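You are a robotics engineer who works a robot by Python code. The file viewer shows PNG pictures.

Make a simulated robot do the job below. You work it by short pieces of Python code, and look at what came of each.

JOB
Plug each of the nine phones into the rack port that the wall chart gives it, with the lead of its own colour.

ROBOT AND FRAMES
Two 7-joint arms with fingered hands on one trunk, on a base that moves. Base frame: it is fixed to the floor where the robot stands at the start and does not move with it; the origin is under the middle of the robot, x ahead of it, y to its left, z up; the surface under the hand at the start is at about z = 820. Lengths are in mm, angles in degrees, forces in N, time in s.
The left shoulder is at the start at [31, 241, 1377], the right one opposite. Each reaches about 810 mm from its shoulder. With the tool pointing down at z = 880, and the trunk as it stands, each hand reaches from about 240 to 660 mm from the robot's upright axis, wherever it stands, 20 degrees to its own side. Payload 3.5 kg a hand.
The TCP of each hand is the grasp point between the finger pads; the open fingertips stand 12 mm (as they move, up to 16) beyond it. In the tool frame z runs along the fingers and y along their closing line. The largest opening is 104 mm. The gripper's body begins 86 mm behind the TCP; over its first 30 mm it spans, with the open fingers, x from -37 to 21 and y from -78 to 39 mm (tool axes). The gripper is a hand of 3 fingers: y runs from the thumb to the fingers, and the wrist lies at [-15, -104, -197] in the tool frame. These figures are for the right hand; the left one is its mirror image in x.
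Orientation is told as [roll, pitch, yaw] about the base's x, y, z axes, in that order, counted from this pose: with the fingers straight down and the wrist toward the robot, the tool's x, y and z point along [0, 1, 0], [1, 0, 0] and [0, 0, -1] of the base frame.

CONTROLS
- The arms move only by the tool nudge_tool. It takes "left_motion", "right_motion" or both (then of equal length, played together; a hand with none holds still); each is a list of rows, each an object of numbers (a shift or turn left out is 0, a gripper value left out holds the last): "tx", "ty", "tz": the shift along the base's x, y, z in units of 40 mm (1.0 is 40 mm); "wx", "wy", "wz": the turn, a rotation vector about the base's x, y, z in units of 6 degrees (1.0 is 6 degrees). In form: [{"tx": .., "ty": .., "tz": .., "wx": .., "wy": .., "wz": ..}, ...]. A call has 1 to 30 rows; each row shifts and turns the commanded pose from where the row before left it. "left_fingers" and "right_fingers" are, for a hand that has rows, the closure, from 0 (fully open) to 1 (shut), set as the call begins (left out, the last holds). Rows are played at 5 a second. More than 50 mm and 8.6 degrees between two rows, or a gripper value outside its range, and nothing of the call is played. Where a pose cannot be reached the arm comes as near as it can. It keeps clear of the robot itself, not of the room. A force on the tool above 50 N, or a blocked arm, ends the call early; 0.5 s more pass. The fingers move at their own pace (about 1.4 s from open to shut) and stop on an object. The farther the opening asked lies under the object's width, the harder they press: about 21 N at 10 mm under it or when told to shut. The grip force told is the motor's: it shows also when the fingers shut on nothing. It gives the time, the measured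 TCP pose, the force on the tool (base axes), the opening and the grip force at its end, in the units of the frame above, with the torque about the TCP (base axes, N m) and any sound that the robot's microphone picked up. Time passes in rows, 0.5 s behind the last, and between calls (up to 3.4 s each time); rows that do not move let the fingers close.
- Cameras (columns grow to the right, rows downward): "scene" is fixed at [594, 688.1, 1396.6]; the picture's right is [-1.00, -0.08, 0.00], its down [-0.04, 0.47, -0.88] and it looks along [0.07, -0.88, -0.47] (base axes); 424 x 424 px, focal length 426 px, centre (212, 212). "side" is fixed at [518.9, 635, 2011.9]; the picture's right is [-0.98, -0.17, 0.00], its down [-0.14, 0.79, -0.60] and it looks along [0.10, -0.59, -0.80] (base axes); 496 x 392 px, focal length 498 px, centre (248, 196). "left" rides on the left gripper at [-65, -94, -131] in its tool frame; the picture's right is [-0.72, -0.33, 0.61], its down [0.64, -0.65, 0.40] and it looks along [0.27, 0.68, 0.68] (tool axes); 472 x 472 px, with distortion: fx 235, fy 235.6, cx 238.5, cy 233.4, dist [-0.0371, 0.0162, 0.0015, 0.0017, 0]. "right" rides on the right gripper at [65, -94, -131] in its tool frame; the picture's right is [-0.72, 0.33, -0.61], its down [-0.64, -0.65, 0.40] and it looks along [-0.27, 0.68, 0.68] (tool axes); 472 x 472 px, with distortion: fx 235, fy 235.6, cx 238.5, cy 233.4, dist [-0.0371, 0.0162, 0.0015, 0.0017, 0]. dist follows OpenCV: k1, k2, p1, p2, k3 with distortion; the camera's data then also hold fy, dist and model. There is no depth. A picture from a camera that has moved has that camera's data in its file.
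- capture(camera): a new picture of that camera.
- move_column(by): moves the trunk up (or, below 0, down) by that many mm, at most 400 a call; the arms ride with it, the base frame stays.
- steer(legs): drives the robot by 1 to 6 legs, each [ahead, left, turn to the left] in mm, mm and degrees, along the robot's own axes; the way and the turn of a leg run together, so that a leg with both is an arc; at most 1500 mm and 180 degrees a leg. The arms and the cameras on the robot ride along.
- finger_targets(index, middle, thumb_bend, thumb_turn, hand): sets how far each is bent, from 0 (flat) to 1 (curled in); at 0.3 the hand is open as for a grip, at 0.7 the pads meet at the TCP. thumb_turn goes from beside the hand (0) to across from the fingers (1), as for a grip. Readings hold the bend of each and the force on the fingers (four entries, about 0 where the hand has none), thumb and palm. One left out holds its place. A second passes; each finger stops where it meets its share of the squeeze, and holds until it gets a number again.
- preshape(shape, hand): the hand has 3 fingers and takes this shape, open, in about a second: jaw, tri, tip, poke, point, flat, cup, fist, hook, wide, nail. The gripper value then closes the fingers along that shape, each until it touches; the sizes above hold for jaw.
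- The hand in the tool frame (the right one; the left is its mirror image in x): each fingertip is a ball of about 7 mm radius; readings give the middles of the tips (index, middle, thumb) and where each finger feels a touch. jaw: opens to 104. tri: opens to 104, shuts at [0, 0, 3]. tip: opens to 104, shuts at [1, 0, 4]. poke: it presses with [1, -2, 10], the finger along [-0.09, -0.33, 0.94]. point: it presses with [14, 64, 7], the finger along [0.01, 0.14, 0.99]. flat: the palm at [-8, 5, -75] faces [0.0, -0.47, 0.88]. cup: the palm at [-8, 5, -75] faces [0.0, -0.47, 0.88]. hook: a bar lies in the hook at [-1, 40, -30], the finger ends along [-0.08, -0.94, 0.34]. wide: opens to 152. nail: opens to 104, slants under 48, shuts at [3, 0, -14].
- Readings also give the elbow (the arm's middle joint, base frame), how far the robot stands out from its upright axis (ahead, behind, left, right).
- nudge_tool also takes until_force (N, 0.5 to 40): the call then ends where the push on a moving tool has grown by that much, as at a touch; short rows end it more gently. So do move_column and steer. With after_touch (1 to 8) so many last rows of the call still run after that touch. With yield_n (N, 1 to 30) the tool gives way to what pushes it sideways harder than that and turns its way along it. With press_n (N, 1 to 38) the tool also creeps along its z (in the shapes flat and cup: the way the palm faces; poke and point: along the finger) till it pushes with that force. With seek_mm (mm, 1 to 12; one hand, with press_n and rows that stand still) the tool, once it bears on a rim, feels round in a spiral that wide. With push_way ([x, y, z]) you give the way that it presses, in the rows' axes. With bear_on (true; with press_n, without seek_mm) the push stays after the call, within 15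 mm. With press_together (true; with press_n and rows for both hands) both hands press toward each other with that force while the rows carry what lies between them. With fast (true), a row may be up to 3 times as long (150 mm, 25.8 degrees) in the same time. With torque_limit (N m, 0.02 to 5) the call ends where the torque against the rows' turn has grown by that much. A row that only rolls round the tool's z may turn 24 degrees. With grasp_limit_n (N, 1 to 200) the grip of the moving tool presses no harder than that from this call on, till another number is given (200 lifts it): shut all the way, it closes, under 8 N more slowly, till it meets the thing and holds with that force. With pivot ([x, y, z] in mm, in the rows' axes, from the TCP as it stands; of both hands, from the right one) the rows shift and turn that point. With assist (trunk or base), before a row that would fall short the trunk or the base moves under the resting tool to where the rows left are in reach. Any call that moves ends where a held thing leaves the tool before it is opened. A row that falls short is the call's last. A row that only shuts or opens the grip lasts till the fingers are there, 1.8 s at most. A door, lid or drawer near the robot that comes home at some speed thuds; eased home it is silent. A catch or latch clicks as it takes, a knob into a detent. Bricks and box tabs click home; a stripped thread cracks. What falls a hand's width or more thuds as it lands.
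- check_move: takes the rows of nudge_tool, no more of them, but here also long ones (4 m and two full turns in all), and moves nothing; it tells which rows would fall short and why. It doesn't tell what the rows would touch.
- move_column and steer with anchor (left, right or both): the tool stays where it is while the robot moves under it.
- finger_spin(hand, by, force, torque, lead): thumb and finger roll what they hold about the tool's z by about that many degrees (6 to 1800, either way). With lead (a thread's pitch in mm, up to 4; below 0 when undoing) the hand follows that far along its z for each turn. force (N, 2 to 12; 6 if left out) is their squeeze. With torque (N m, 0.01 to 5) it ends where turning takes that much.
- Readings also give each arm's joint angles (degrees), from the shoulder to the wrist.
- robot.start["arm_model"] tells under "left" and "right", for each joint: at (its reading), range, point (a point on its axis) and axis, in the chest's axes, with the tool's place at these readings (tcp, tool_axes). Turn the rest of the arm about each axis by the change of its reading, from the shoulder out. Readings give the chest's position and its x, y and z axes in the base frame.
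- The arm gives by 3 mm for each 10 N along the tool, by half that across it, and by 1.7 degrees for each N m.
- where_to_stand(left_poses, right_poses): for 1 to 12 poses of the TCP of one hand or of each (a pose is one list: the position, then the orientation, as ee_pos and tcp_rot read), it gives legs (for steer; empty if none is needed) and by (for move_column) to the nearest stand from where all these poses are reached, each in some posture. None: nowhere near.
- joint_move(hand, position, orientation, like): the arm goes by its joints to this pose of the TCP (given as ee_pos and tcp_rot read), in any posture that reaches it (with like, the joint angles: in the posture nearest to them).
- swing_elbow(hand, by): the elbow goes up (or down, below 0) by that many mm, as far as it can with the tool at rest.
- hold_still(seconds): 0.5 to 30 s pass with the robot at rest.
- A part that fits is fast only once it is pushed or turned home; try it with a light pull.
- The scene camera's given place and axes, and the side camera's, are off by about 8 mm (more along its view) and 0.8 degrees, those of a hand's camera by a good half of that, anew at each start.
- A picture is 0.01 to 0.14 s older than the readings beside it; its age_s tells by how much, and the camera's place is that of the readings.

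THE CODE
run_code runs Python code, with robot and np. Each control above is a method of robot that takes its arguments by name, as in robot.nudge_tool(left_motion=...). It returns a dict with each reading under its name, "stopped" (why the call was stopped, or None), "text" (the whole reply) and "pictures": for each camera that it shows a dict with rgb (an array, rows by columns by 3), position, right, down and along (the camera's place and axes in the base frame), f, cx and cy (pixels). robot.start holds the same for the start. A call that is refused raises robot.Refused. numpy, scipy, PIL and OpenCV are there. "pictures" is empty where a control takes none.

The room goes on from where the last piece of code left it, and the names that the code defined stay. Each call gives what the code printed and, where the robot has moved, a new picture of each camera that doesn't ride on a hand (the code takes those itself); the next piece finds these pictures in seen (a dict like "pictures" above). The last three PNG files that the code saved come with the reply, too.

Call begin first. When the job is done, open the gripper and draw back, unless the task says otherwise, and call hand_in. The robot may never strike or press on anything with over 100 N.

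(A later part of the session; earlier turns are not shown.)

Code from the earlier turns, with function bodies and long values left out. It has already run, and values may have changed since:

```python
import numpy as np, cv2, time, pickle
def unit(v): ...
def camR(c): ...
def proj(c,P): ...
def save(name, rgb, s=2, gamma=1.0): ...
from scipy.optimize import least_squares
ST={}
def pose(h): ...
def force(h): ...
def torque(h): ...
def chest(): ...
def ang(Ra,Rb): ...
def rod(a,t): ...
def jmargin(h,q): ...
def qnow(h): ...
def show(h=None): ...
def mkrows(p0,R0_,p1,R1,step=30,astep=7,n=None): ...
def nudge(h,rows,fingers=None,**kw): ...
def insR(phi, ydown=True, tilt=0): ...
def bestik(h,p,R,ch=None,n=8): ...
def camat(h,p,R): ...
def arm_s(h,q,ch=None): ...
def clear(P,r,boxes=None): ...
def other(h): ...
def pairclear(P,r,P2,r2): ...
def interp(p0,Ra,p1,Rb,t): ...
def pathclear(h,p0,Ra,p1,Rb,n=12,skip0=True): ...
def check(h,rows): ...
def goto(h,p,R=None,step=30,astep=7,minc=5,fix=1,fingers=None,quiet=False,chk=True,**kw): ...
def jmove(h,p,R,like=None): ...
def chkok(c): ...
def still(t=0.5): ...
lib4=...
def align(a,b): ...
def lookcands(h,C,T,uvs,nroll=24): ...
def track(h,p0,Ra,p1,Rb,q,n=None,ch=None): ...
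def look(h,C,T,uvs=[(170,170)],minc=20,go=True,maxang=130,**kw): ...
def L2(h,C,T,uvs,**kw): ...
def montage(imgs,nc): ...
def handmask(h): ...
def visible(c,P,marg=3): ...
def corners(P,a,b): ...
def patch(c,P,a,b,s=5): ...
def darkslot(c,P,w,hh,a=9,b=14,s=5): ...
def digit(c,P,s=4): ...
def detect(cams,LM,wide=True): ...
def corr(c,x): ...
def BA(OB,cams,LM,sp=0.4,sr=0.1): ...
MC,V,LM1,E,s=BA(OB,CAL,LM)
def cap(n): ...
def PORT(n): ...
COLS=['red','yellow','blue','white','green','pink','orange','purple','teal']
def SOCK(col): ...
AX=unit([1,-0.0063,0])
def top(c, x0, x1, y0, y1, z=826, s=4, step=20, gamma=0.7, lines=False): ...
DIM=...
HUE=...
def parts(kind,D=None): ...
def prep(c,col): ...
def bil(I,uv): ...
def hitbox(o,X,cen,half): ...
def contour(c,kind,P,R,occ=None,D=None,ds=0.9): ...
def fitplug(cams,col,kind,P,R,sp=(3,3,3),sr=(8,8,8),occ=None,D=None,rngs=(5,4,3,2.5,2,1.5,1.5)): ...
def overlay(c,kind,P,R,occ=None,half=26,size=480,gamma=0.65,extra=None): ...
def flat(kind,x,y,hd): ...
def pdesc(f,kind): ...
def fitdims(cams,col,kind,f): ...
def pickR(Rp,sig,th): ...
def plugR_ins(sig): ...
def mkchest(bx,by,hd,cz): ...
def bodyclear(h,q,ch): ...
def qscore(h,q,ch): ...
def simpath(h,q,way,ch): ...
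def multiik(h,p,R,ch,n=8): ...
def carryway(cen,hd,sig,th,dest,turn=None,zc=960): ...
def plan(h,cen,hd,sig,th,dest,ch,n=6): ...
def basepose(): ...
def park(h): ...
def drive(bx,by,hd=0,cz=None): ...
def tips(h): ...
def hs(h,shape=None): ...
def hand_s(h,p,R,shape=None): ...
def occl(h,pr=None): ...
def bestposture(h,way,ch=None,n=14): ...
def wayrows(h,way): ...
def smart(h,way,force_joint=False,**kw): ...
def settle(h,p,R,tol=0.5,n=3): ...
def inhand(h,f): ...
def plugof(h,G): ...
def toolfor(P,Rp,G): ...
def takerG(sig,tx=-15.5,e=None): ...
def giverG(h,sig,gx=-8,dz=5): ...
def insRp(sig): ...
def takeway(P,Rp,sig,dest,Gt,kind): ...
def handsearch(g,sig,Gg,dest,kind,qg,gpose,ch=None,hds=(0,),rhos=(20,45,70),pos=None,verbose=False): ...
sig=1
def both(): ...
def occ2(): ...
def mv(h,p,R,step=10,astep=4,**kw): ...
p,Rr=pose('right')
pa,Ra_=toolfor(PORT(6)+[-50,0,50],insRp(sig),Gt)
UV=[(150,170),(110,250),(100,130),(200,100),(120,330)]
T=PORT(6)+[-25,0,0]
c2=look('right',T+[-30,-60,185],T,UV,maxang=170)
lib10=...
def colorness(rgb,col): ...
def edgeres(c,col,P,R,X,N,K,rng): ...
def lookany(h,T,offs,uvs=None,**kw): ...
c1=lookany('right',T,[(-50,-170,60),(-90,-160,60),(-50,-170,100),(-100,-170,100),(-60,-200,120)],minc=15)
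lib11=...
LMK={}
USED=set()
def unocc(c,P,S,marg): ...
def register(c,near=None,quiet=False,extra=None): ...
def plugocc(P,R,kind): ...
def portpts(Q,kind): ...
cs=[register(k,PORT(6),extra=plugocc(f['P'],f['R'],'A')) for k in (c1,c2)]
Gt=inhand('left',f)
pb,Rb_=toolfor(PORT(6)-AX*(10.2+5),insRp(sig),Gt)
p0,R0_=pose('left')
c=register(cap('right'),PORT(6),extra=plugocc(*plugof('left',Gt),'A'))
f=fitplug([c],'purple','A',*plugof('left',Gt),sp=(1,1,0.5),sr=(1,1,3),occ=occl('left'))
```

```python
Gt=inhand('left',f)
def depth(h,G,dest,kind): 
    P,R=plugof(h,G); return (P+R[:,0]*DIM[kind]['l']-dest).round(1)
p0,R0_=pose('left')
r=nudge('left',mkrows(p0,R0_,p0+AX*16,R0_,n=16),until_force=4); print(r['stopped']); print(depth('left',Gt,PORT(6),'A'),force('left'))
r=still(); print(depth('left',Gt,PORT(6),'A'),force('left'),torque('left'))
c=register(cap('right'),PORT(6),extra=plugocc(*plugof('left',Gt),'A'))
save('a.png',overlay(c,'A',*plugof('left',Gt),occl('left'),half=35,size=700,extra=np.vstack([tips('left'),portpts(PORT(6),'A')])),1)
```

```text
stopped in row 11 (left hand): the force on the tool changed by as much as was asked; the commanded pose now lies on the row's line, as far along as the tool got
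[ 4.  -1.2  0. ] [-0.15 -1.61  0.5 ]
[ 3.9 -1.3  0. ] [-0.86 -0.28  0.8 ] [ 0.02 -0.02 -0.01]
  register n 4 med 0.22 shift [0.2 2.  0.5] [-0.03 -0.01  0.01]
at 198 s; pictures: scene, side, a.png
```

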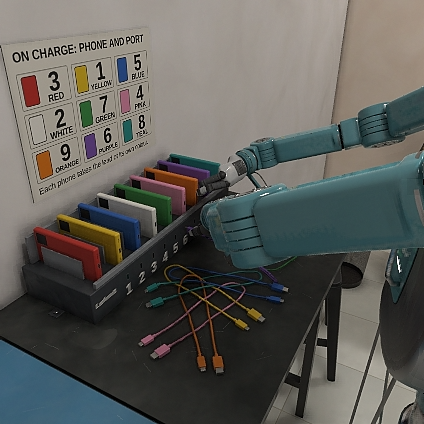

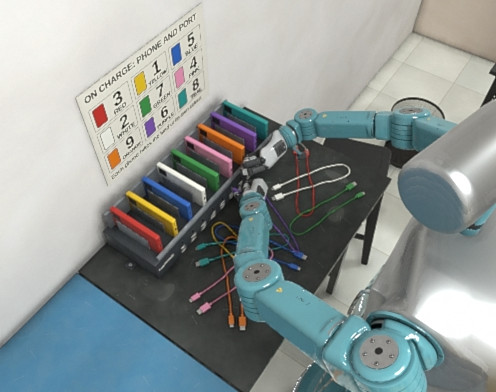

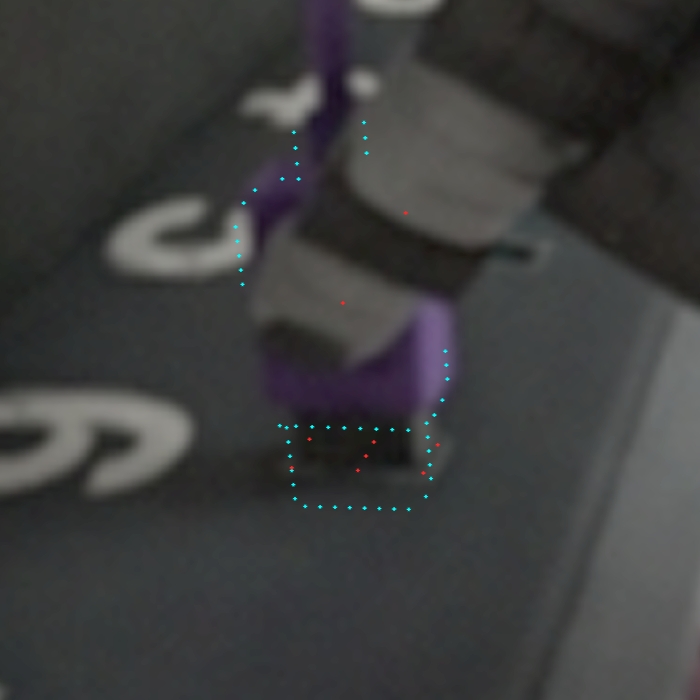

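```python
def sound(r): return [ (k,v) for k,v in r.items() if 'sound' in k or 'heard' in k or 'micro' in k]
for k in range(8):
    p0,R0_=pose('left')
    r=nudge('left',mkrows(p0,R0_,p0+AX*1.5,R0_,n=1)+[{}]*2); F=force('left')
    print(depth('left',Gt,PORT(6),'A'),F.round(1),ST['left_fingertips'][0],ST['left_fingertips'][2],sound(r),r['stopped'])
    if np.linalg.norm(F)>14: break
c=register(cap('right'),PORT(6),extra=plugocc(*plugof('left',Gt),'A'))
save('a.png',overlay(c,'A',*plugof('left',Gt),occl('left'),half=35,size=700,extra=np.vstack([tips('left'),portpts(PORT(6),'A')])),1)
print(r['text'][-600:])
```

```text
[ 4.  -1.2  0.1] [-2.   1.1 -0.1] [-0.6, 7.3, 4.2] [-0.2, -9.8, 2.1] [] None
[ 4.5 -1.5  0.3] [-4.9 -0.9  1. ] [-0.6, 7.3, 4.2] [-1.1, -9.8, 1.5] [] None
[ 4.9 -2.6 -0.3] [-5.1  1.  -0.4] [-0.6, 7.3, 4.2] [-1.1, -9.8, 1.5] [] None
[ 6.2 -2.7  0.6] [-7.2  1.  -0.5] [-0.6, 7.3, 4.2] [-1.1, -9.8, 1.5] [] None
[ 6.7 -2.9  0.1] [-10.3   0.6   1.3] [-0.6, 7.3, 4.2] [-1.2, -10.0, 2.5] [] None
[ 7.  -3.1  0.8] [-10.4   0.4   1.4] [-0.6, 7.3, 4.2] [-1.2, -10.0, 2.5] [] None
[ 7.6 -3.4  0.4] [-13.2   1.5   1.4] [-0.6, 7.3, 4.2] [-2.2, -9.8, 3.0] [] None
[ 8.2 -4.3 -0.5] [-16.3   2.2   2.2] [-1.3, 5.8, 3.9] [-2.2, -9.8, 3.0] [] None
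  register n 4 med 0.13 shift [-0.3  0.9  0.2] [-0.03 -0.01 -0.02]
: nail
right_bend: [0.68, 0.93, 0.48, 1.0]
right_finger forces: [0.1, 0.1, 0.0, 0.0, 0.0, 0.1]
right_fingertips: [[2.0, 24.2, -13.9], [-8.9, -3.9, -46.5], [1.5, -26.2, -14.4]]
right_joint angles: [52.3, 37.7, -62.1, 57.1, -22.5, 53.1, 19.4]
right_elbow: [276.4, -290.6, 1111.4]
left joints allow a turn about the tool's z of: [20.0, -20.0]
trunk travel left (down, up): [-369.0, 385.0]
robot x, y, heading: [225.0, 179.5, -24.1]
stands out: [617.0, 240.0, 301.0, 476.0]
chest position: [245.0, 170.6, 1275.4]
chest axes: [[0.9092, -0.409, -0.0772], [0.4102, 0.912, -0.0003], [0.0705, -0.0314, 0.997]]
at 204 s; pictures: scene, side, a.png
```

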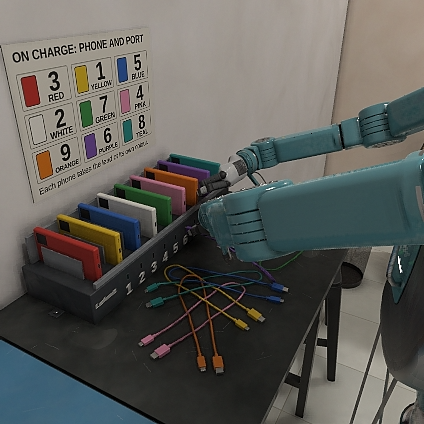

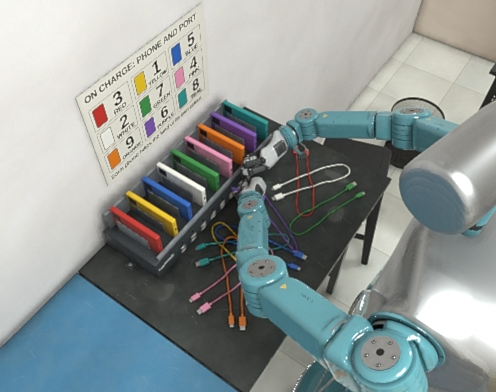

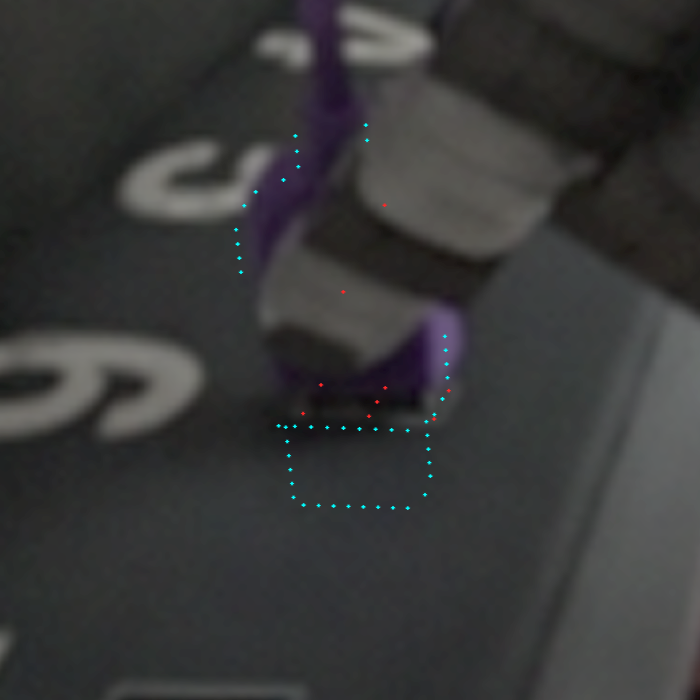

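```python
p0,R0_=pose('left')
r=nudge('left',mkrows(p0,R0_,p0-AX*7,R0_,n=3)+[{}]*3); print(depth('left',Gt,PORT(6),'A'),force('left').round(1),ang(pose('left')[1],Rb_))
c1=register(cap('right'),PORT(6),extra=plugocc(*plugof('left',Gt),'A'))
p,Rr=pose('right'); mv('right',p+[-40,-40,30],Rr,step=20)
c2=lookany('right',PORT(6),[(-45,-50,185),(-50,-70,190)]); c2=register(c2,PORT(6),extra=plugocc(*plugof('left',Gt),'A'))
r=still(); print(depth('left',Gt,PORT(6),'A'),force('left').round(1))
save('a.png',montage([overlay(k,'A',PORT(6),insRp(sig),occl('left'),half=35,size=700,extra=np.vstack([tips('left'),portpts(PORT(6),'A')])) for k in (c1,c2)],2),1)
```

```text
[ 6.9 -1.2  0.1] [-2.4 -0.2  1. ] 0.1491462705654107
  register n 5 med 0.13 shift [-1.1  1.4  0.4] [-0.07  0.03  0.03]
no view
Traceback (most recent call last):
  File "code40", line 5, in <module>
    c2=lookany('right',PORT(6),[(-45,-50,185),(-50,-70,190)]); c2=register(c2,PORT(6),extra=plugocc(*plugof('left',Gt),'A'))
                                                                  ~~~~~~~~^^^^^^^^^^^^^^^^^^^^^^^^^^^^^^^^^^^^^^^^^^^^^^^^^^
TypeError: 'NoneType' object is not subscriptable
at 206 s; pictures: scene, side
```

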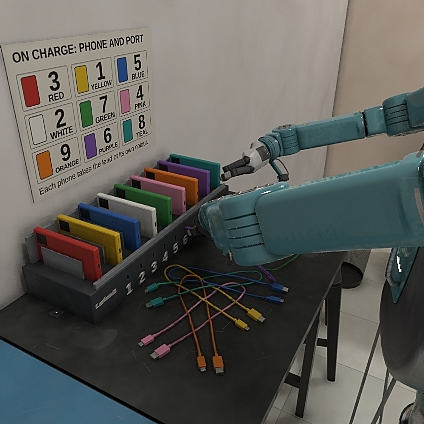

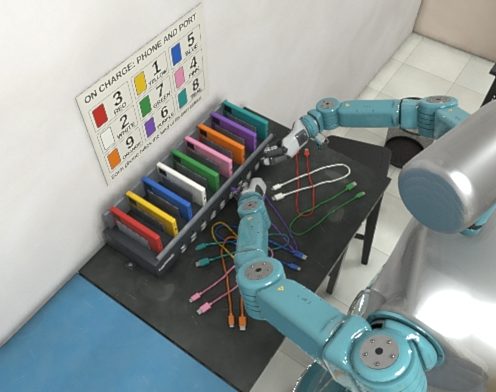

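```python
lib12 = r'''
def viewsearch(h,T,offs,uvs=None,minc=18,nroll=24,maxn=6,skipq=False):
    p0,Ra=pose(h); P2,r2=arm_s(other(h),qnow(other(h))); cs=[]; T=np.asarray(T,float); why={}
    for k,o in enumerate(offs):
        for p,R in lookcands(h,T+np.array(o,float),T,uvs or UV,nroll): cs.append((ang(R,Ra)+k*8+0.1*np.linalg.norm(p-p0),p,R))
    cs.sort(key=lambda c:c[0]); res=[]; q0=qnow(h); ch=chest()
    def no(w): why[w]=why.get(w,0)+1
    for s,p,R in cs:
        P,r=hand_s(h,p,R)
        if clear(P,r).min()<minc or P[:,2].min()<875: no('env'); continue
        if pairclear(P,r,P2,r2)<22: no('pair'); continue
        ok=None
        for via in (None,np.array([-40,0,50.]),np.array([-60,-60. if h=='right' else 60.,90])):
            if via is None: way=[(p0,Ra),(p,R)]
            else:
                pm,Rm=interp(p0,Ra,p,R,0.5); way=[(p0,Ra),(p0+via*0.7,Ra),(pm+via,Rm),(p+via*0.7,R),(p,R)]
            cl=[pathclear(h,*a,*b,n=8) for a,b in zip(way[:-1],way[1:])]
            if min(c[0] for c in cl)>=min(minc,12) and min(c[1] for c in cl)>=15: ok=way; break
        if ok is None: no('path'); continue
        sc,qs=simpath(h,q0,ok,ch)
        if sc<-20: no('ik'); continue
        P,r=arm_s(h,qs[-1])
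        if clear(P,r)[-12:].min()<15 or pairclear(P,r,P2,r2)<15: no('arm'); continue
        res.append((s-2*min(qscore(h,qs[-1],ch),20),ok))
        if len(res)>=maxn: break
    res.sort(key=lambda x:x[0])
    for s,way in res:
        if chkok(check(h,wayrows(h,way[1:]))): return way
        no('check')
    print('no view',why); return None
def follow(h,way,step=30,astep=7,**kw):
    rows=[]; p0,Ra=pose(h)
    for p,R in way:
        rows+=mkrows(p0,Ra,p,R,step,astep); p0,Ra=p,R
    for i in range(0,len(rows),30):
        r=nudge(h,rows[i:i+30],**kw)
        if r['stopped']: print('STOPPED',r['stopped']); break
    return r
def view(h,T,offs,**kw):
    way=viewsearch(h,T,offs,**kw)
    if way is None: return None
    follow(h,way[1:]); still(0.6); return cap(h)
'''
open('lib12.py','w').write(lib12); exec(lib12)
t=time.time()
c2=view('right',PORT(6),[(-45,-50,185),(-50,-80,180),(-40,-110,160),(-60,-60,220)]); print(time.time()-t,c2['position']-PORT(6))
c2=register(c2,PORT(6),extra=plugocc(*plugof('left',Gt),'A'))
r=still(); print(depth('left',Gt,PORT(6),'A'),force('left').round(1))
save('a.png',montage([overlay(k,'A',PORT(6),insRp(sig),occl('left'),half=35,size=700,extra=np.vstack([tips('left'),portpts(PORT(6),'A')])) for k in (c1,c2)],2),1)
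```

```text
5.9750752449035645 [-61.68 -64.43 220.95]
  register n 5 med 0.22 shift [-0.4  1.9  0.5] [ 0.02 -0.06 -0.14]
[ 7.1 -2.1 -1.1] [-3.3 -1.3  0.3]
at 210 s; pictures: scene, side, a.png
```

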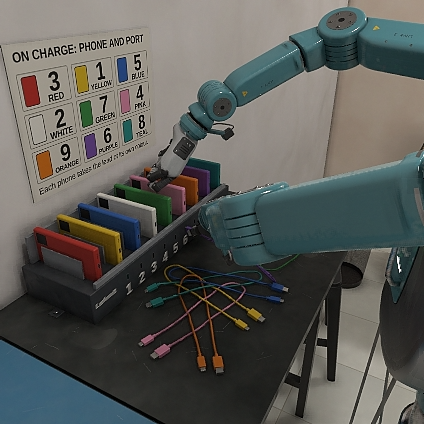

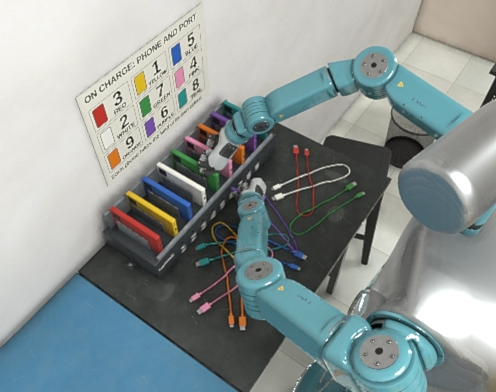

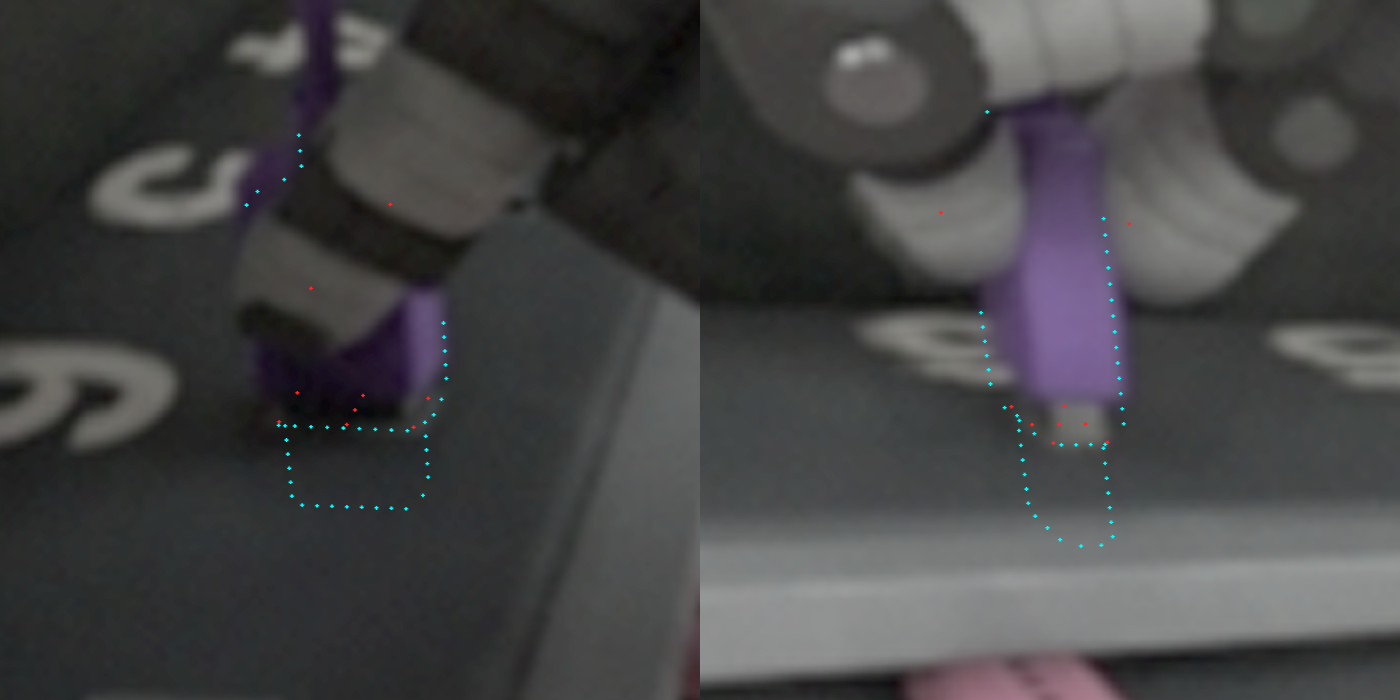

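```python
ims=[]
for k in range(7):
    p0,R0_=pose('left')
    r=nudge('left',mkrows(p0,R0_,p0+AX*(3 if k<2 else 2),R0_,n=2)+[{}]*3); F=force('left')
    print(depth('left',Gt,PORT(6),'A'),F.round(1),torque('left'),ST['left_fingertips'][0],ST['left_fingertips'][2],sound(r),r['stopped'],[l for l in r['text'].split('\n') if ':' not in l])
    c=register(cap('right'),PORT(6),extra=plugocc(*plugof('left',Gt),'A'),quiet=True)
    ims.append(overlay(c,'A',PORT(6),insRp(sig),occl('left'),half=22,size=380))
    if np.linalg.norm(F)>22: break
save('a.png',montage(ims,4),1)
```

```text
[ 7.7 -2.4 -1.1] [-6.6  0.8  0.3] [ 0.02 -0.   -0.01] [-0.9, 6.2, 5.3] [-1.2, -10.7, 3.0] [] None []
[ 9.9 -1.8  0.1] [-10.4  -0.1   1.1] [-0.01  0.    0.01] [-2.3, 7.0, 4.2] [-1.7, -9.5, 3.4] [] None []
[11.9 -3.2  1.4] [-10.8   0.9   1.3] [0.04 0.02 0.05] [-2.3, 7.0, 4.2] [-1.7, -9.5, 3.4] [('heard', 'snap')] None []
[12.  -1.8  2.1] [-13.3   1.1   2. ] [0.01 0.06 0.07] [-1.1, 6.3, 3.1] [-1.7, -9.5, 3.4] [] None []
[12.3 -3.4  0.4] [-15.7   3.7   2. ] [0.02 0.03 0.02] [-1.7, 6.8, 4.1] [-1.7, -9.5, 3.4] [] None []
[12.9 -3.8  0.6] [-20.3   4.2   4.1] [0.07 0.09 0.05] [-1.7, 6.8, 4.1] [-1.6, -10.5, 2.3] [] None []
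[14.  -4.2  1.6] [-21.8   4.2   3.5] [0.04 0.08 0.09] [-1.7, 6.8, 4.1] [-3.0, -11.5, 3.6] [] None []
at 217 s; pictures: scene, side, a.png
```

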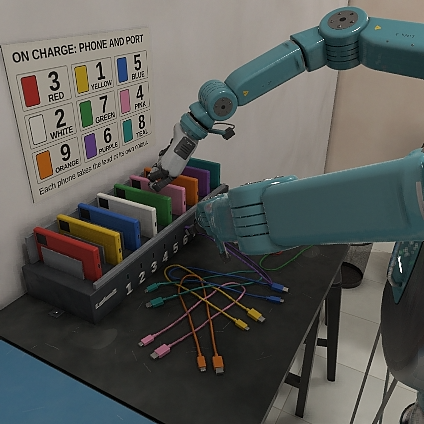

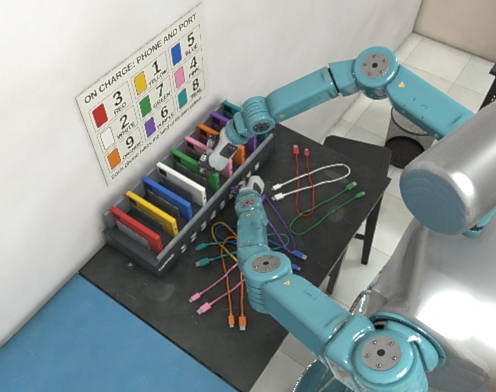

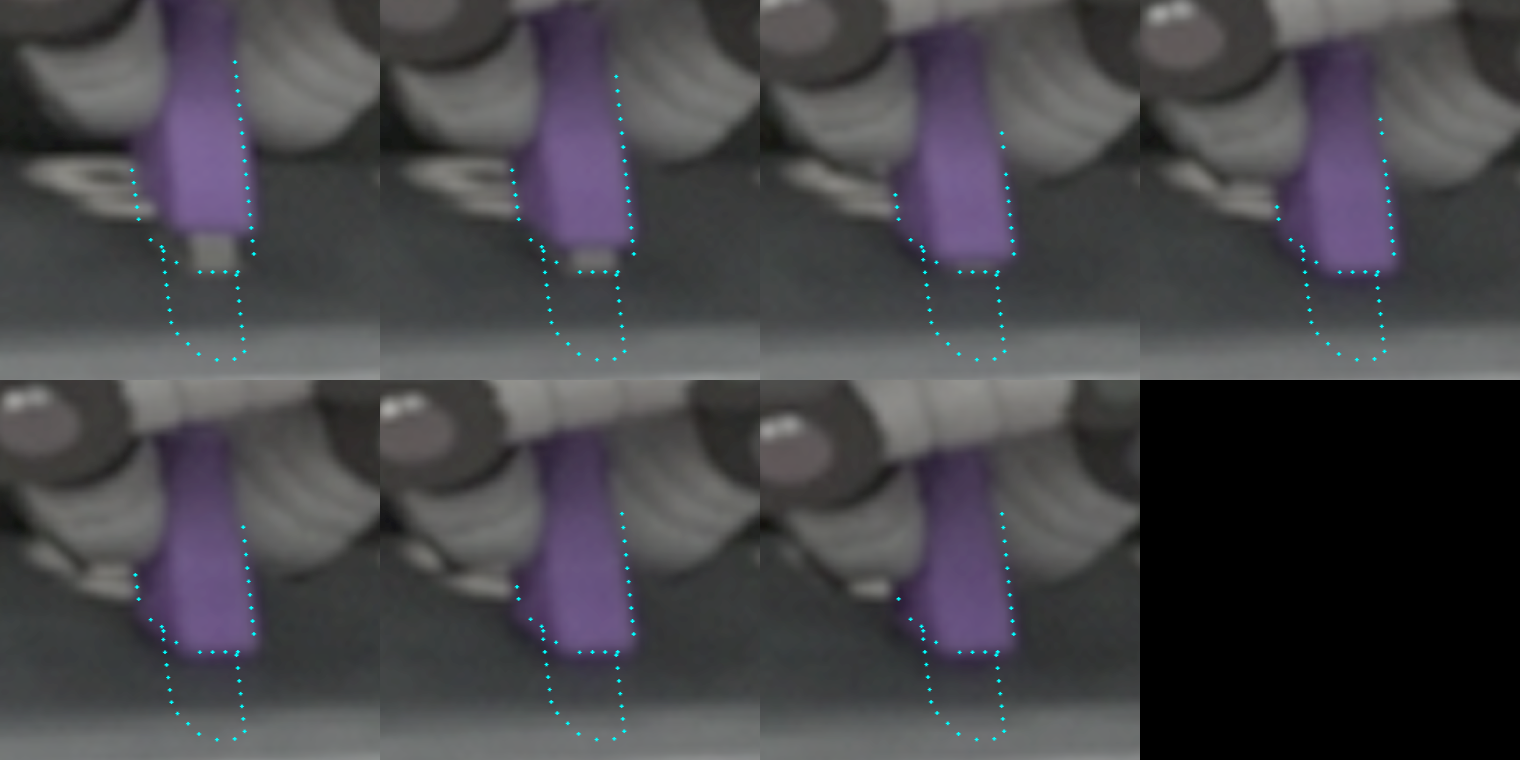

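```python
def relax(h,tol=2.0):
    for k in range(8):
        F=force(h)
        if F@AX>-tol: break
        p0,R0_=pose(h); nudge(h,mkrows(p0,R0_,p0-AX*min(5,-(F@AX)*0.45),R0_,n=2)+[{}]*2)
    return force(h).round(1)
print(relax('left'))
nudge('left',[{}]*3,fingers=0.80); still(); print(force('left'))
p0,R0_=pose('left'); mv('left',p0+[-15,0,45],R0_,step=8); mv('left',p0+[-60,30,130],R0_,step=25); still()
USED|={'p5','d5'}
c=register(cap('right')); f=fitplug([c],'purple','A',PORT(6),insRp(sig),sp=(2,.3,.3),sr=(3,3,3)); print(pdesc(f,'A'),f['P']-PORT(6))
save('a.png',c['rgb'],2,0.75)
save('b.png',overlay(c,'A',f['P'],f['R'],None,half=35,size=500),1)
```

```text
[ 0.4 -3.2  1.5]
[-0.35  0.28  0.6 ]
  register n 4 med 0.17 shift [-1.1  1.3 -0.7] [-0.02 -0.09 -0.05]
cen [-15.6 -45.6 867.8] head -1.1 pitch 0.4 roll 82.7 q 0.59 sd [0.3 0.4 0.2 1.4 1.  2.2] [0.6  0.22 0.07]
at 226 s; pictures: scene, side, a.png, b.png
```

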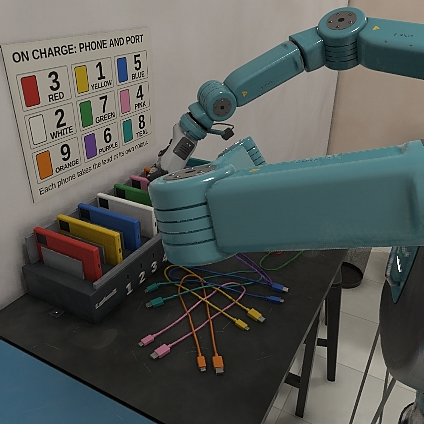

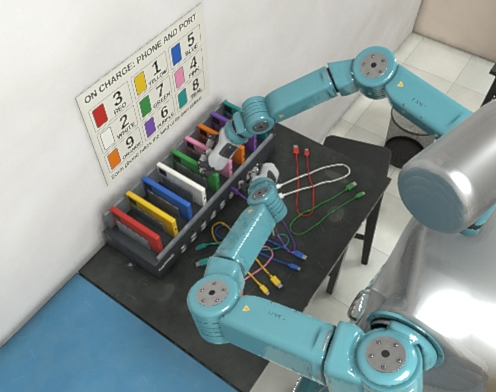

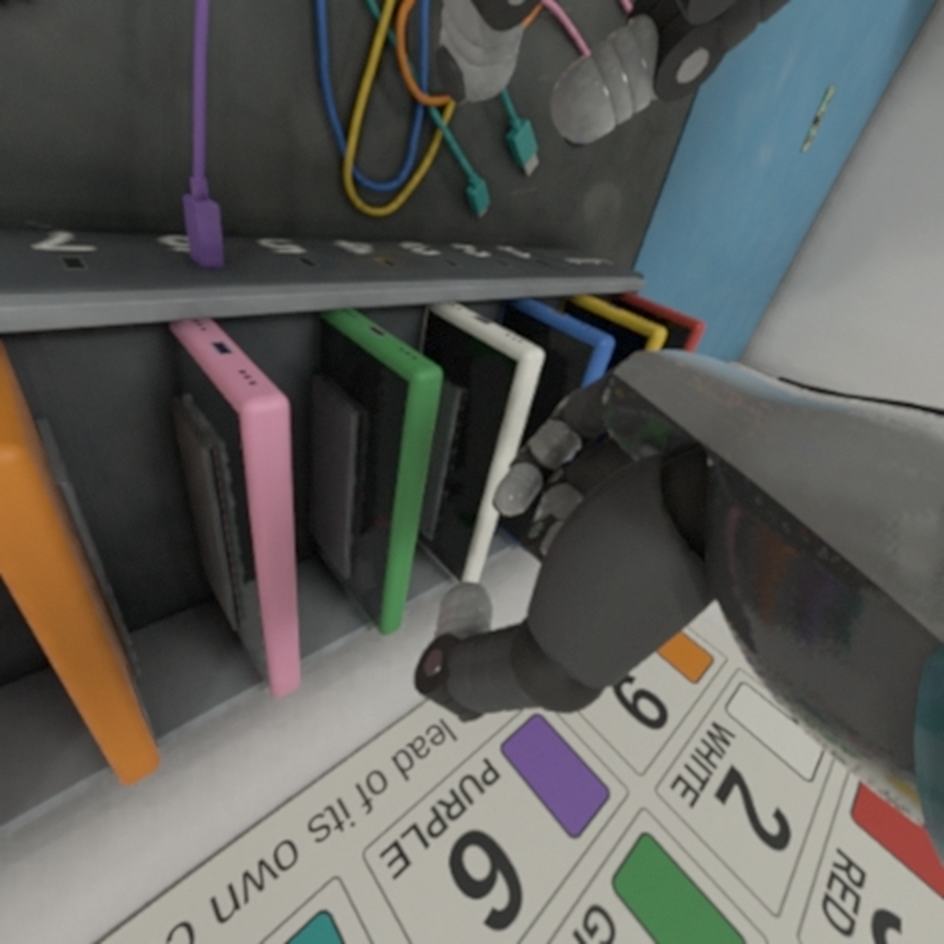

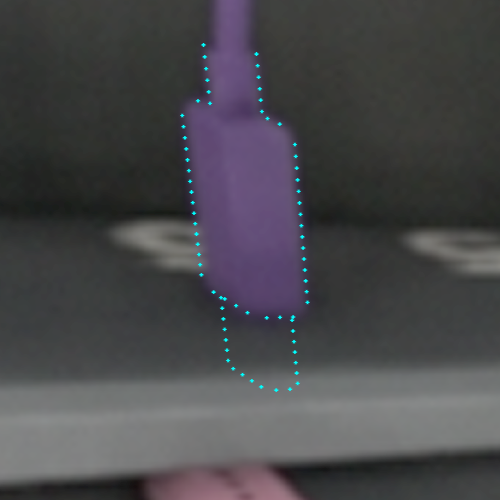

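```python
p,Rr=pose('right'); mv('right',p+[-100,-100,60],Rr,step=30)
cr=view('right',[-150,-90,820],[(-130,-90,260),(-100,-60,300)],uvs=[(150,190),(130,250)],minc=40)
cl=view('left',[-150,60,820],[(-130,130,260),(-100,100,300)],uvs=[(150,190),(130,250)],minc=40)
cr=cap('right')
show()
save('a.png',montage([cl['rgb'],cr['rgb']],2),1.7,0.75)
save('b.png',top(cr,-400,20,-400,150,825,2.2,40),1)
```

```text
left p [-164.9   96.3  992.9] y [-0.05 -1.   -0.06] z [ 0.5   0.03 -0.87] F [-0.6 -0.2 -0.7] w 23.8 gf 0.0 q [  88.   28. -103.  111.   51.  -41.   -4.]
right p [-150.9 -107.3  991.5] y [-0.1   0.87 -0.49] z [ 0.73 -0.27 -0.63] F [0.  0.7 0.1] w 34.7 gf 0.0 q [  96.   56. -115.  125. -138.   46.  149.]
at 233 s; pictures: scene, side, a.png, b.png
```

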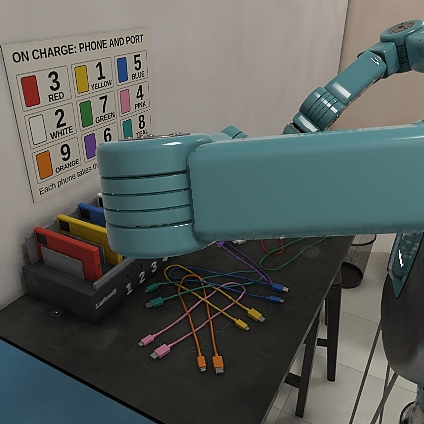

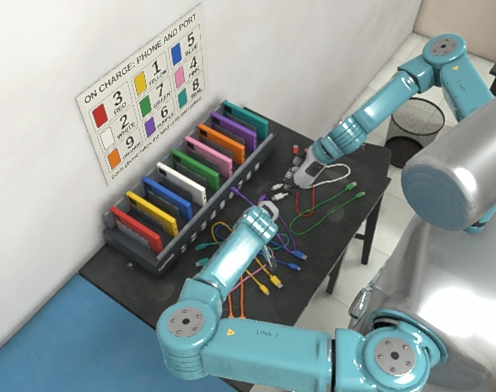

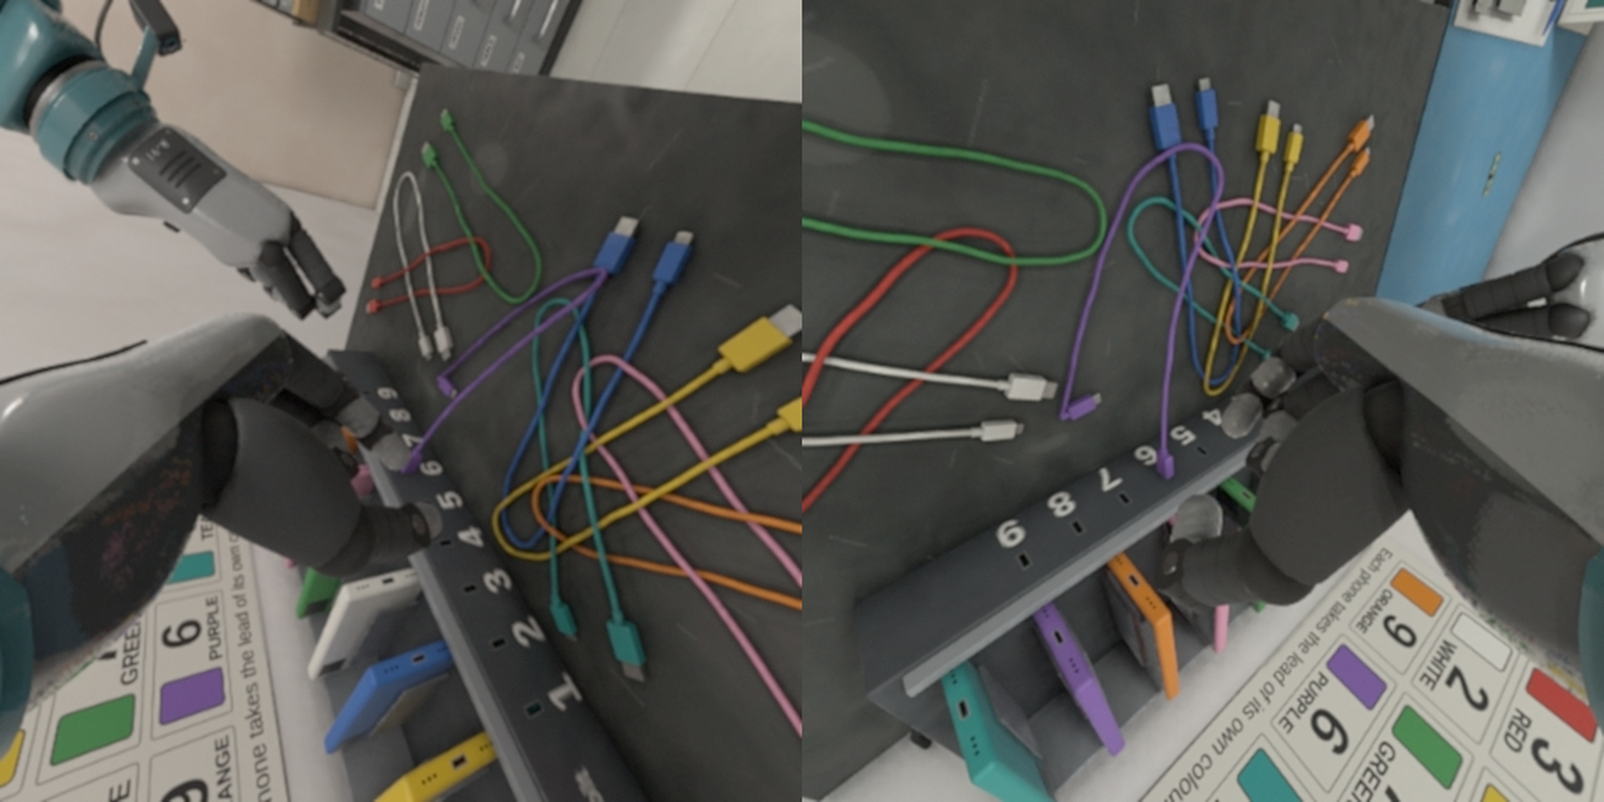

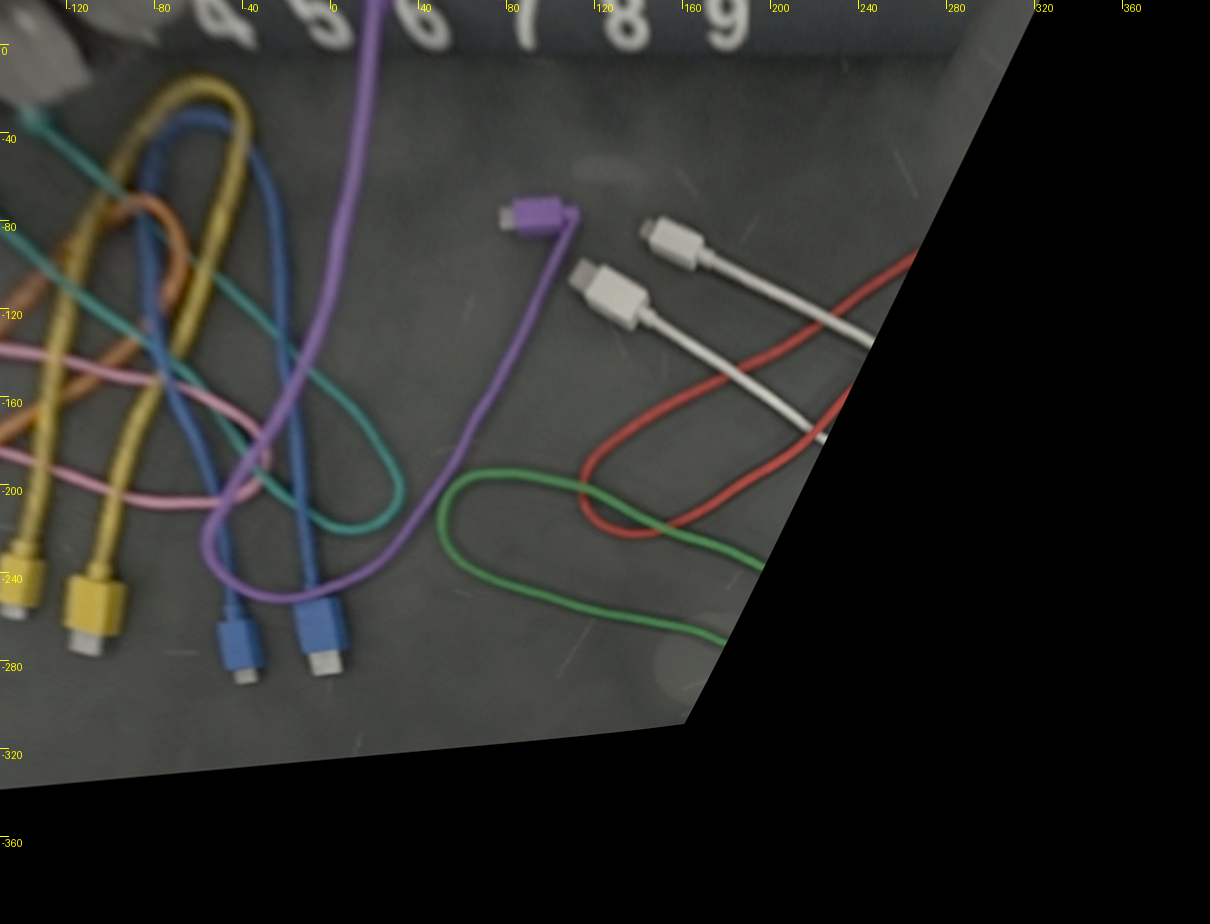

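```python
def cloud(cams,col,box=((-400,0),(-400,400),(820,1000)),res=2.5,thr=0.45):
    xs=np.arange(*box[0],res); ys=np.arange(*box[1],res); zs=np.arange(box[2][0]+2,box[2][1],res); out=[]
    X,Y=np.meshgrid(xs,ys,indexing='ij')
    Ms=[cv2.dilate(colorness(c['rgb'],col).astype(np.float32),np.ones((2,2))) for c in cams]
    for z in zs:
        P=np.stack([X,Y,np.full_like(X,z)],-1).reshape(-1,3)
        for c,M in zip(cams,Ms):
            if not len(P): break
            q=(P-c['position'])@camR(c).T; P=P[(q[:,2]>20)&(np.hypot(q[:,0],q[:,1])<1.6*q[:,2])]
            uv=np.round(proj(c,P)).astype(int); ok=(uv>=0).all(1)&(uv[:,0]<M.shape[1])&(uv[:,1]<M.shape[0]); P=P[ok];uv=uv[ok]
            P=P[M[uv[:,1],uv[:,0]]>thr]
        out.append(P)
    return np.vstack(out)
import matplotlib; matplotlib.use('Agg')
import matplotlib.pyplot as plt
Pc=cloud([cl,cr],'purple',box=((-400,0),(-200,200),(820,1000)))
fig,ax=plt.subplots(1,2,figsize=(13,6)); s_=ax[0].scatter(-Pc[:,1],Pc[:,0],c=Pc[:,2],s=4,cmap='jet'); ax[0].axis('equal'); plt.colorbar(s_); ax[1].scatter(Pc[:,0],Pc[:,2],s=4,c=Pc[:,1]); ax[1].axis('equal'); plt.savefig('a.png',dpi=90)
```

```text
Traceback (most recent call last):
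  File "code45", line 15, in <module>
    import matplotlib; matplotlib.use('Agg')
    ^^^^^^^^^^^^^^^^^
ModuleNotFoundError: No module named 'matplotlib'
at 233 s; pictures: none, as the robot has not moved
```

```python
def plotcloud(items,name,s=1.6):
    W=int(800*s); H=int(420*s); H2=int(200*s); img=np.full((H+H2,W+int(200*s),3),40,np.uint8)
    for v in range(-400,401,50):
        cv2.line(img,(int((400-v)*s),0),(int((400-v)*s),H+H2),(70,70,70)); cv2.putText(img,str(v),(int((400-v)*s),10),0,0.35,(255,255,0))
    for v in range(-400,1,50):
        cv2.line(img,(0,int((20-v)*s)),(img.shape[1],int((20-v)*s)),(70,70,70)); cv2.putText(img,str(v),(0,int((20-v)*s)),0,0.35,(255,255,0))
    for v in range(820,1001,40):
        cv2.line(img,(W+int((v-820)*s),0),(W+int((v-820)*s),H),(90,90,90)); cv2.putText(img,str(v),(W+int((v-820)*s),22),0,0.35,(255,255,0))
        cv2.line(img,(0,H+H2-1-int((v-820)*s)),(W,H+H2-1-int((v-820)*s)),(90,90,90)); cv2.putText(img,str(v),(0,H+H2-3-int((v-820)*s)),0,0.35,(255,255,0))
    for col,P in items:
        k=tuple(min(255,int(v*1.4)) for v in HUE[col])
        for p in P:
            cv2.circle(img,(int((400-p[1])*s),int((20-p[0])*s)),1,k,-1); cv2.circle(img,(W+int((p[2]-820)*s),int((20-p[0])*s)),1,k,-1); cv2.circle(img,(int((400-p[1])*s),H+H2-1-int((p[2]-820)*s)),1,k,-1)
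    save(name,img,1)
Pc=cloud([cl,cr],'purple',box=((-400,0),(-200,200),(820,1000)))
plotcloud([('purple',Pc)],'a.png')
```

```text
at 233 s; pictures: a.png
```

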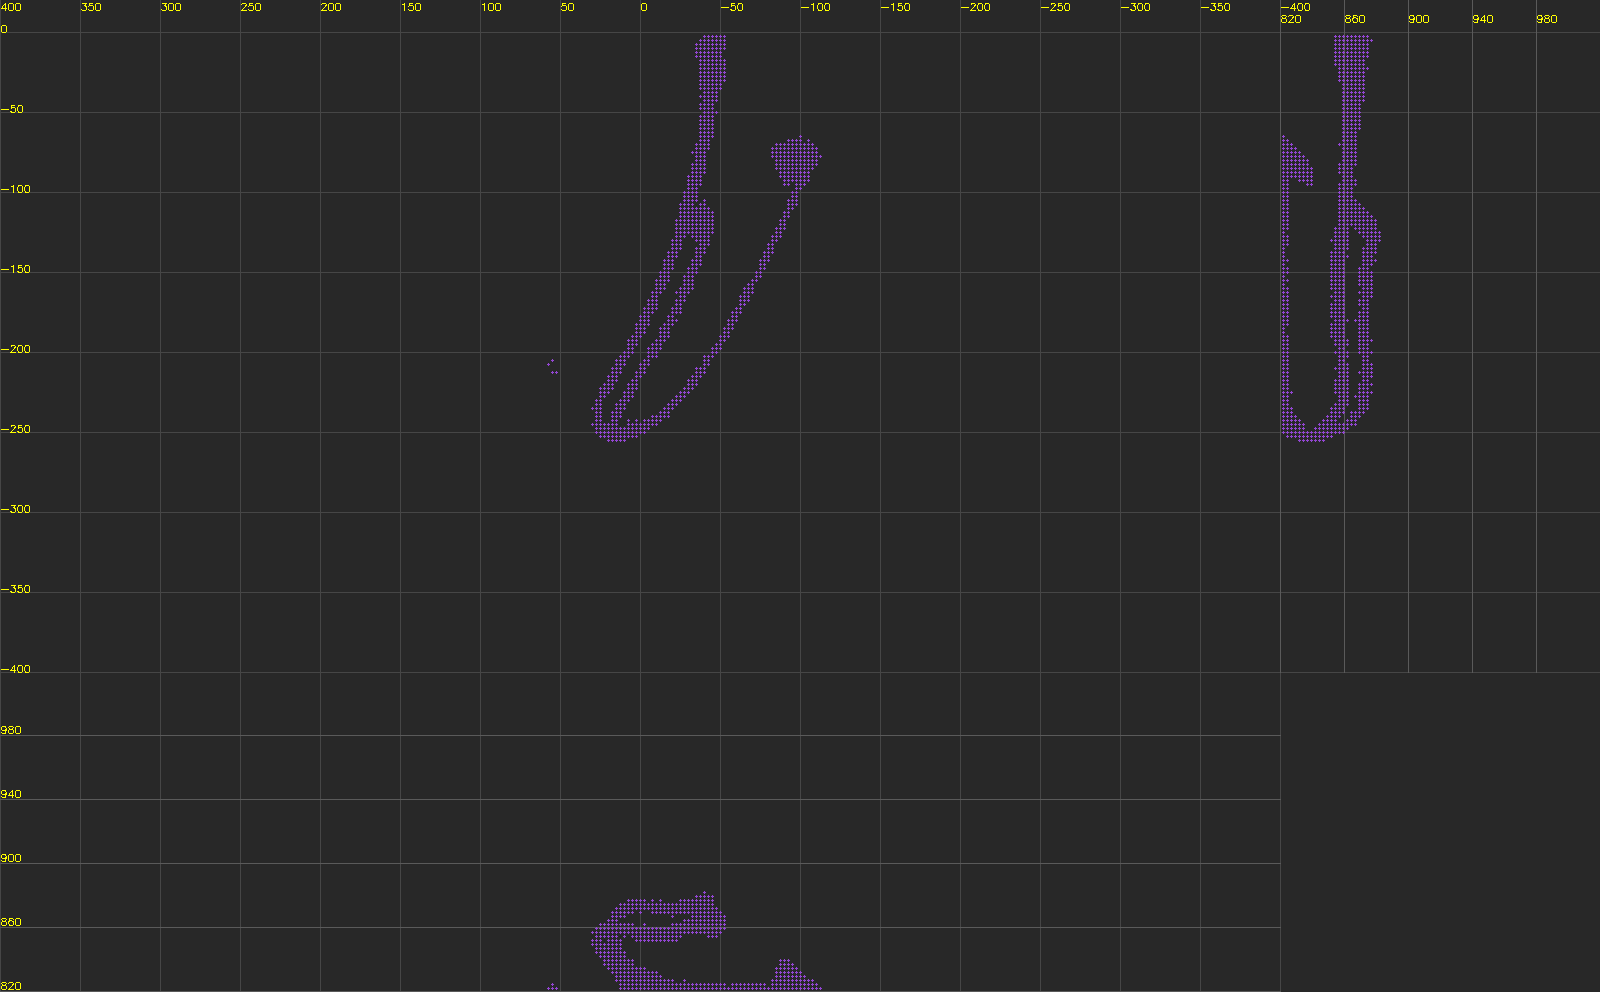

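```python
p,Rr=pose('right'); mv('right',p+[-30,-100,60],Rr,step=30)
c=view('left',[-125,90,822],[(-30,0,215),(-40,20,230)],uvs=[(140,200),(130,250)],minc=40)
save('a.png',top(c,-240,0,-40,230,825,5,20),1); PILE=c
c=view('left',[-125,90,822],[(-150,30,140),(-140,60,150)],uvs=[(140,200),(130,250)],minc=40)
save('b.png',top(c,-240,0,-40,230,825,5,20),1)
```

```text
at 240 s; pictures: scene, side, a.png, b.png
```

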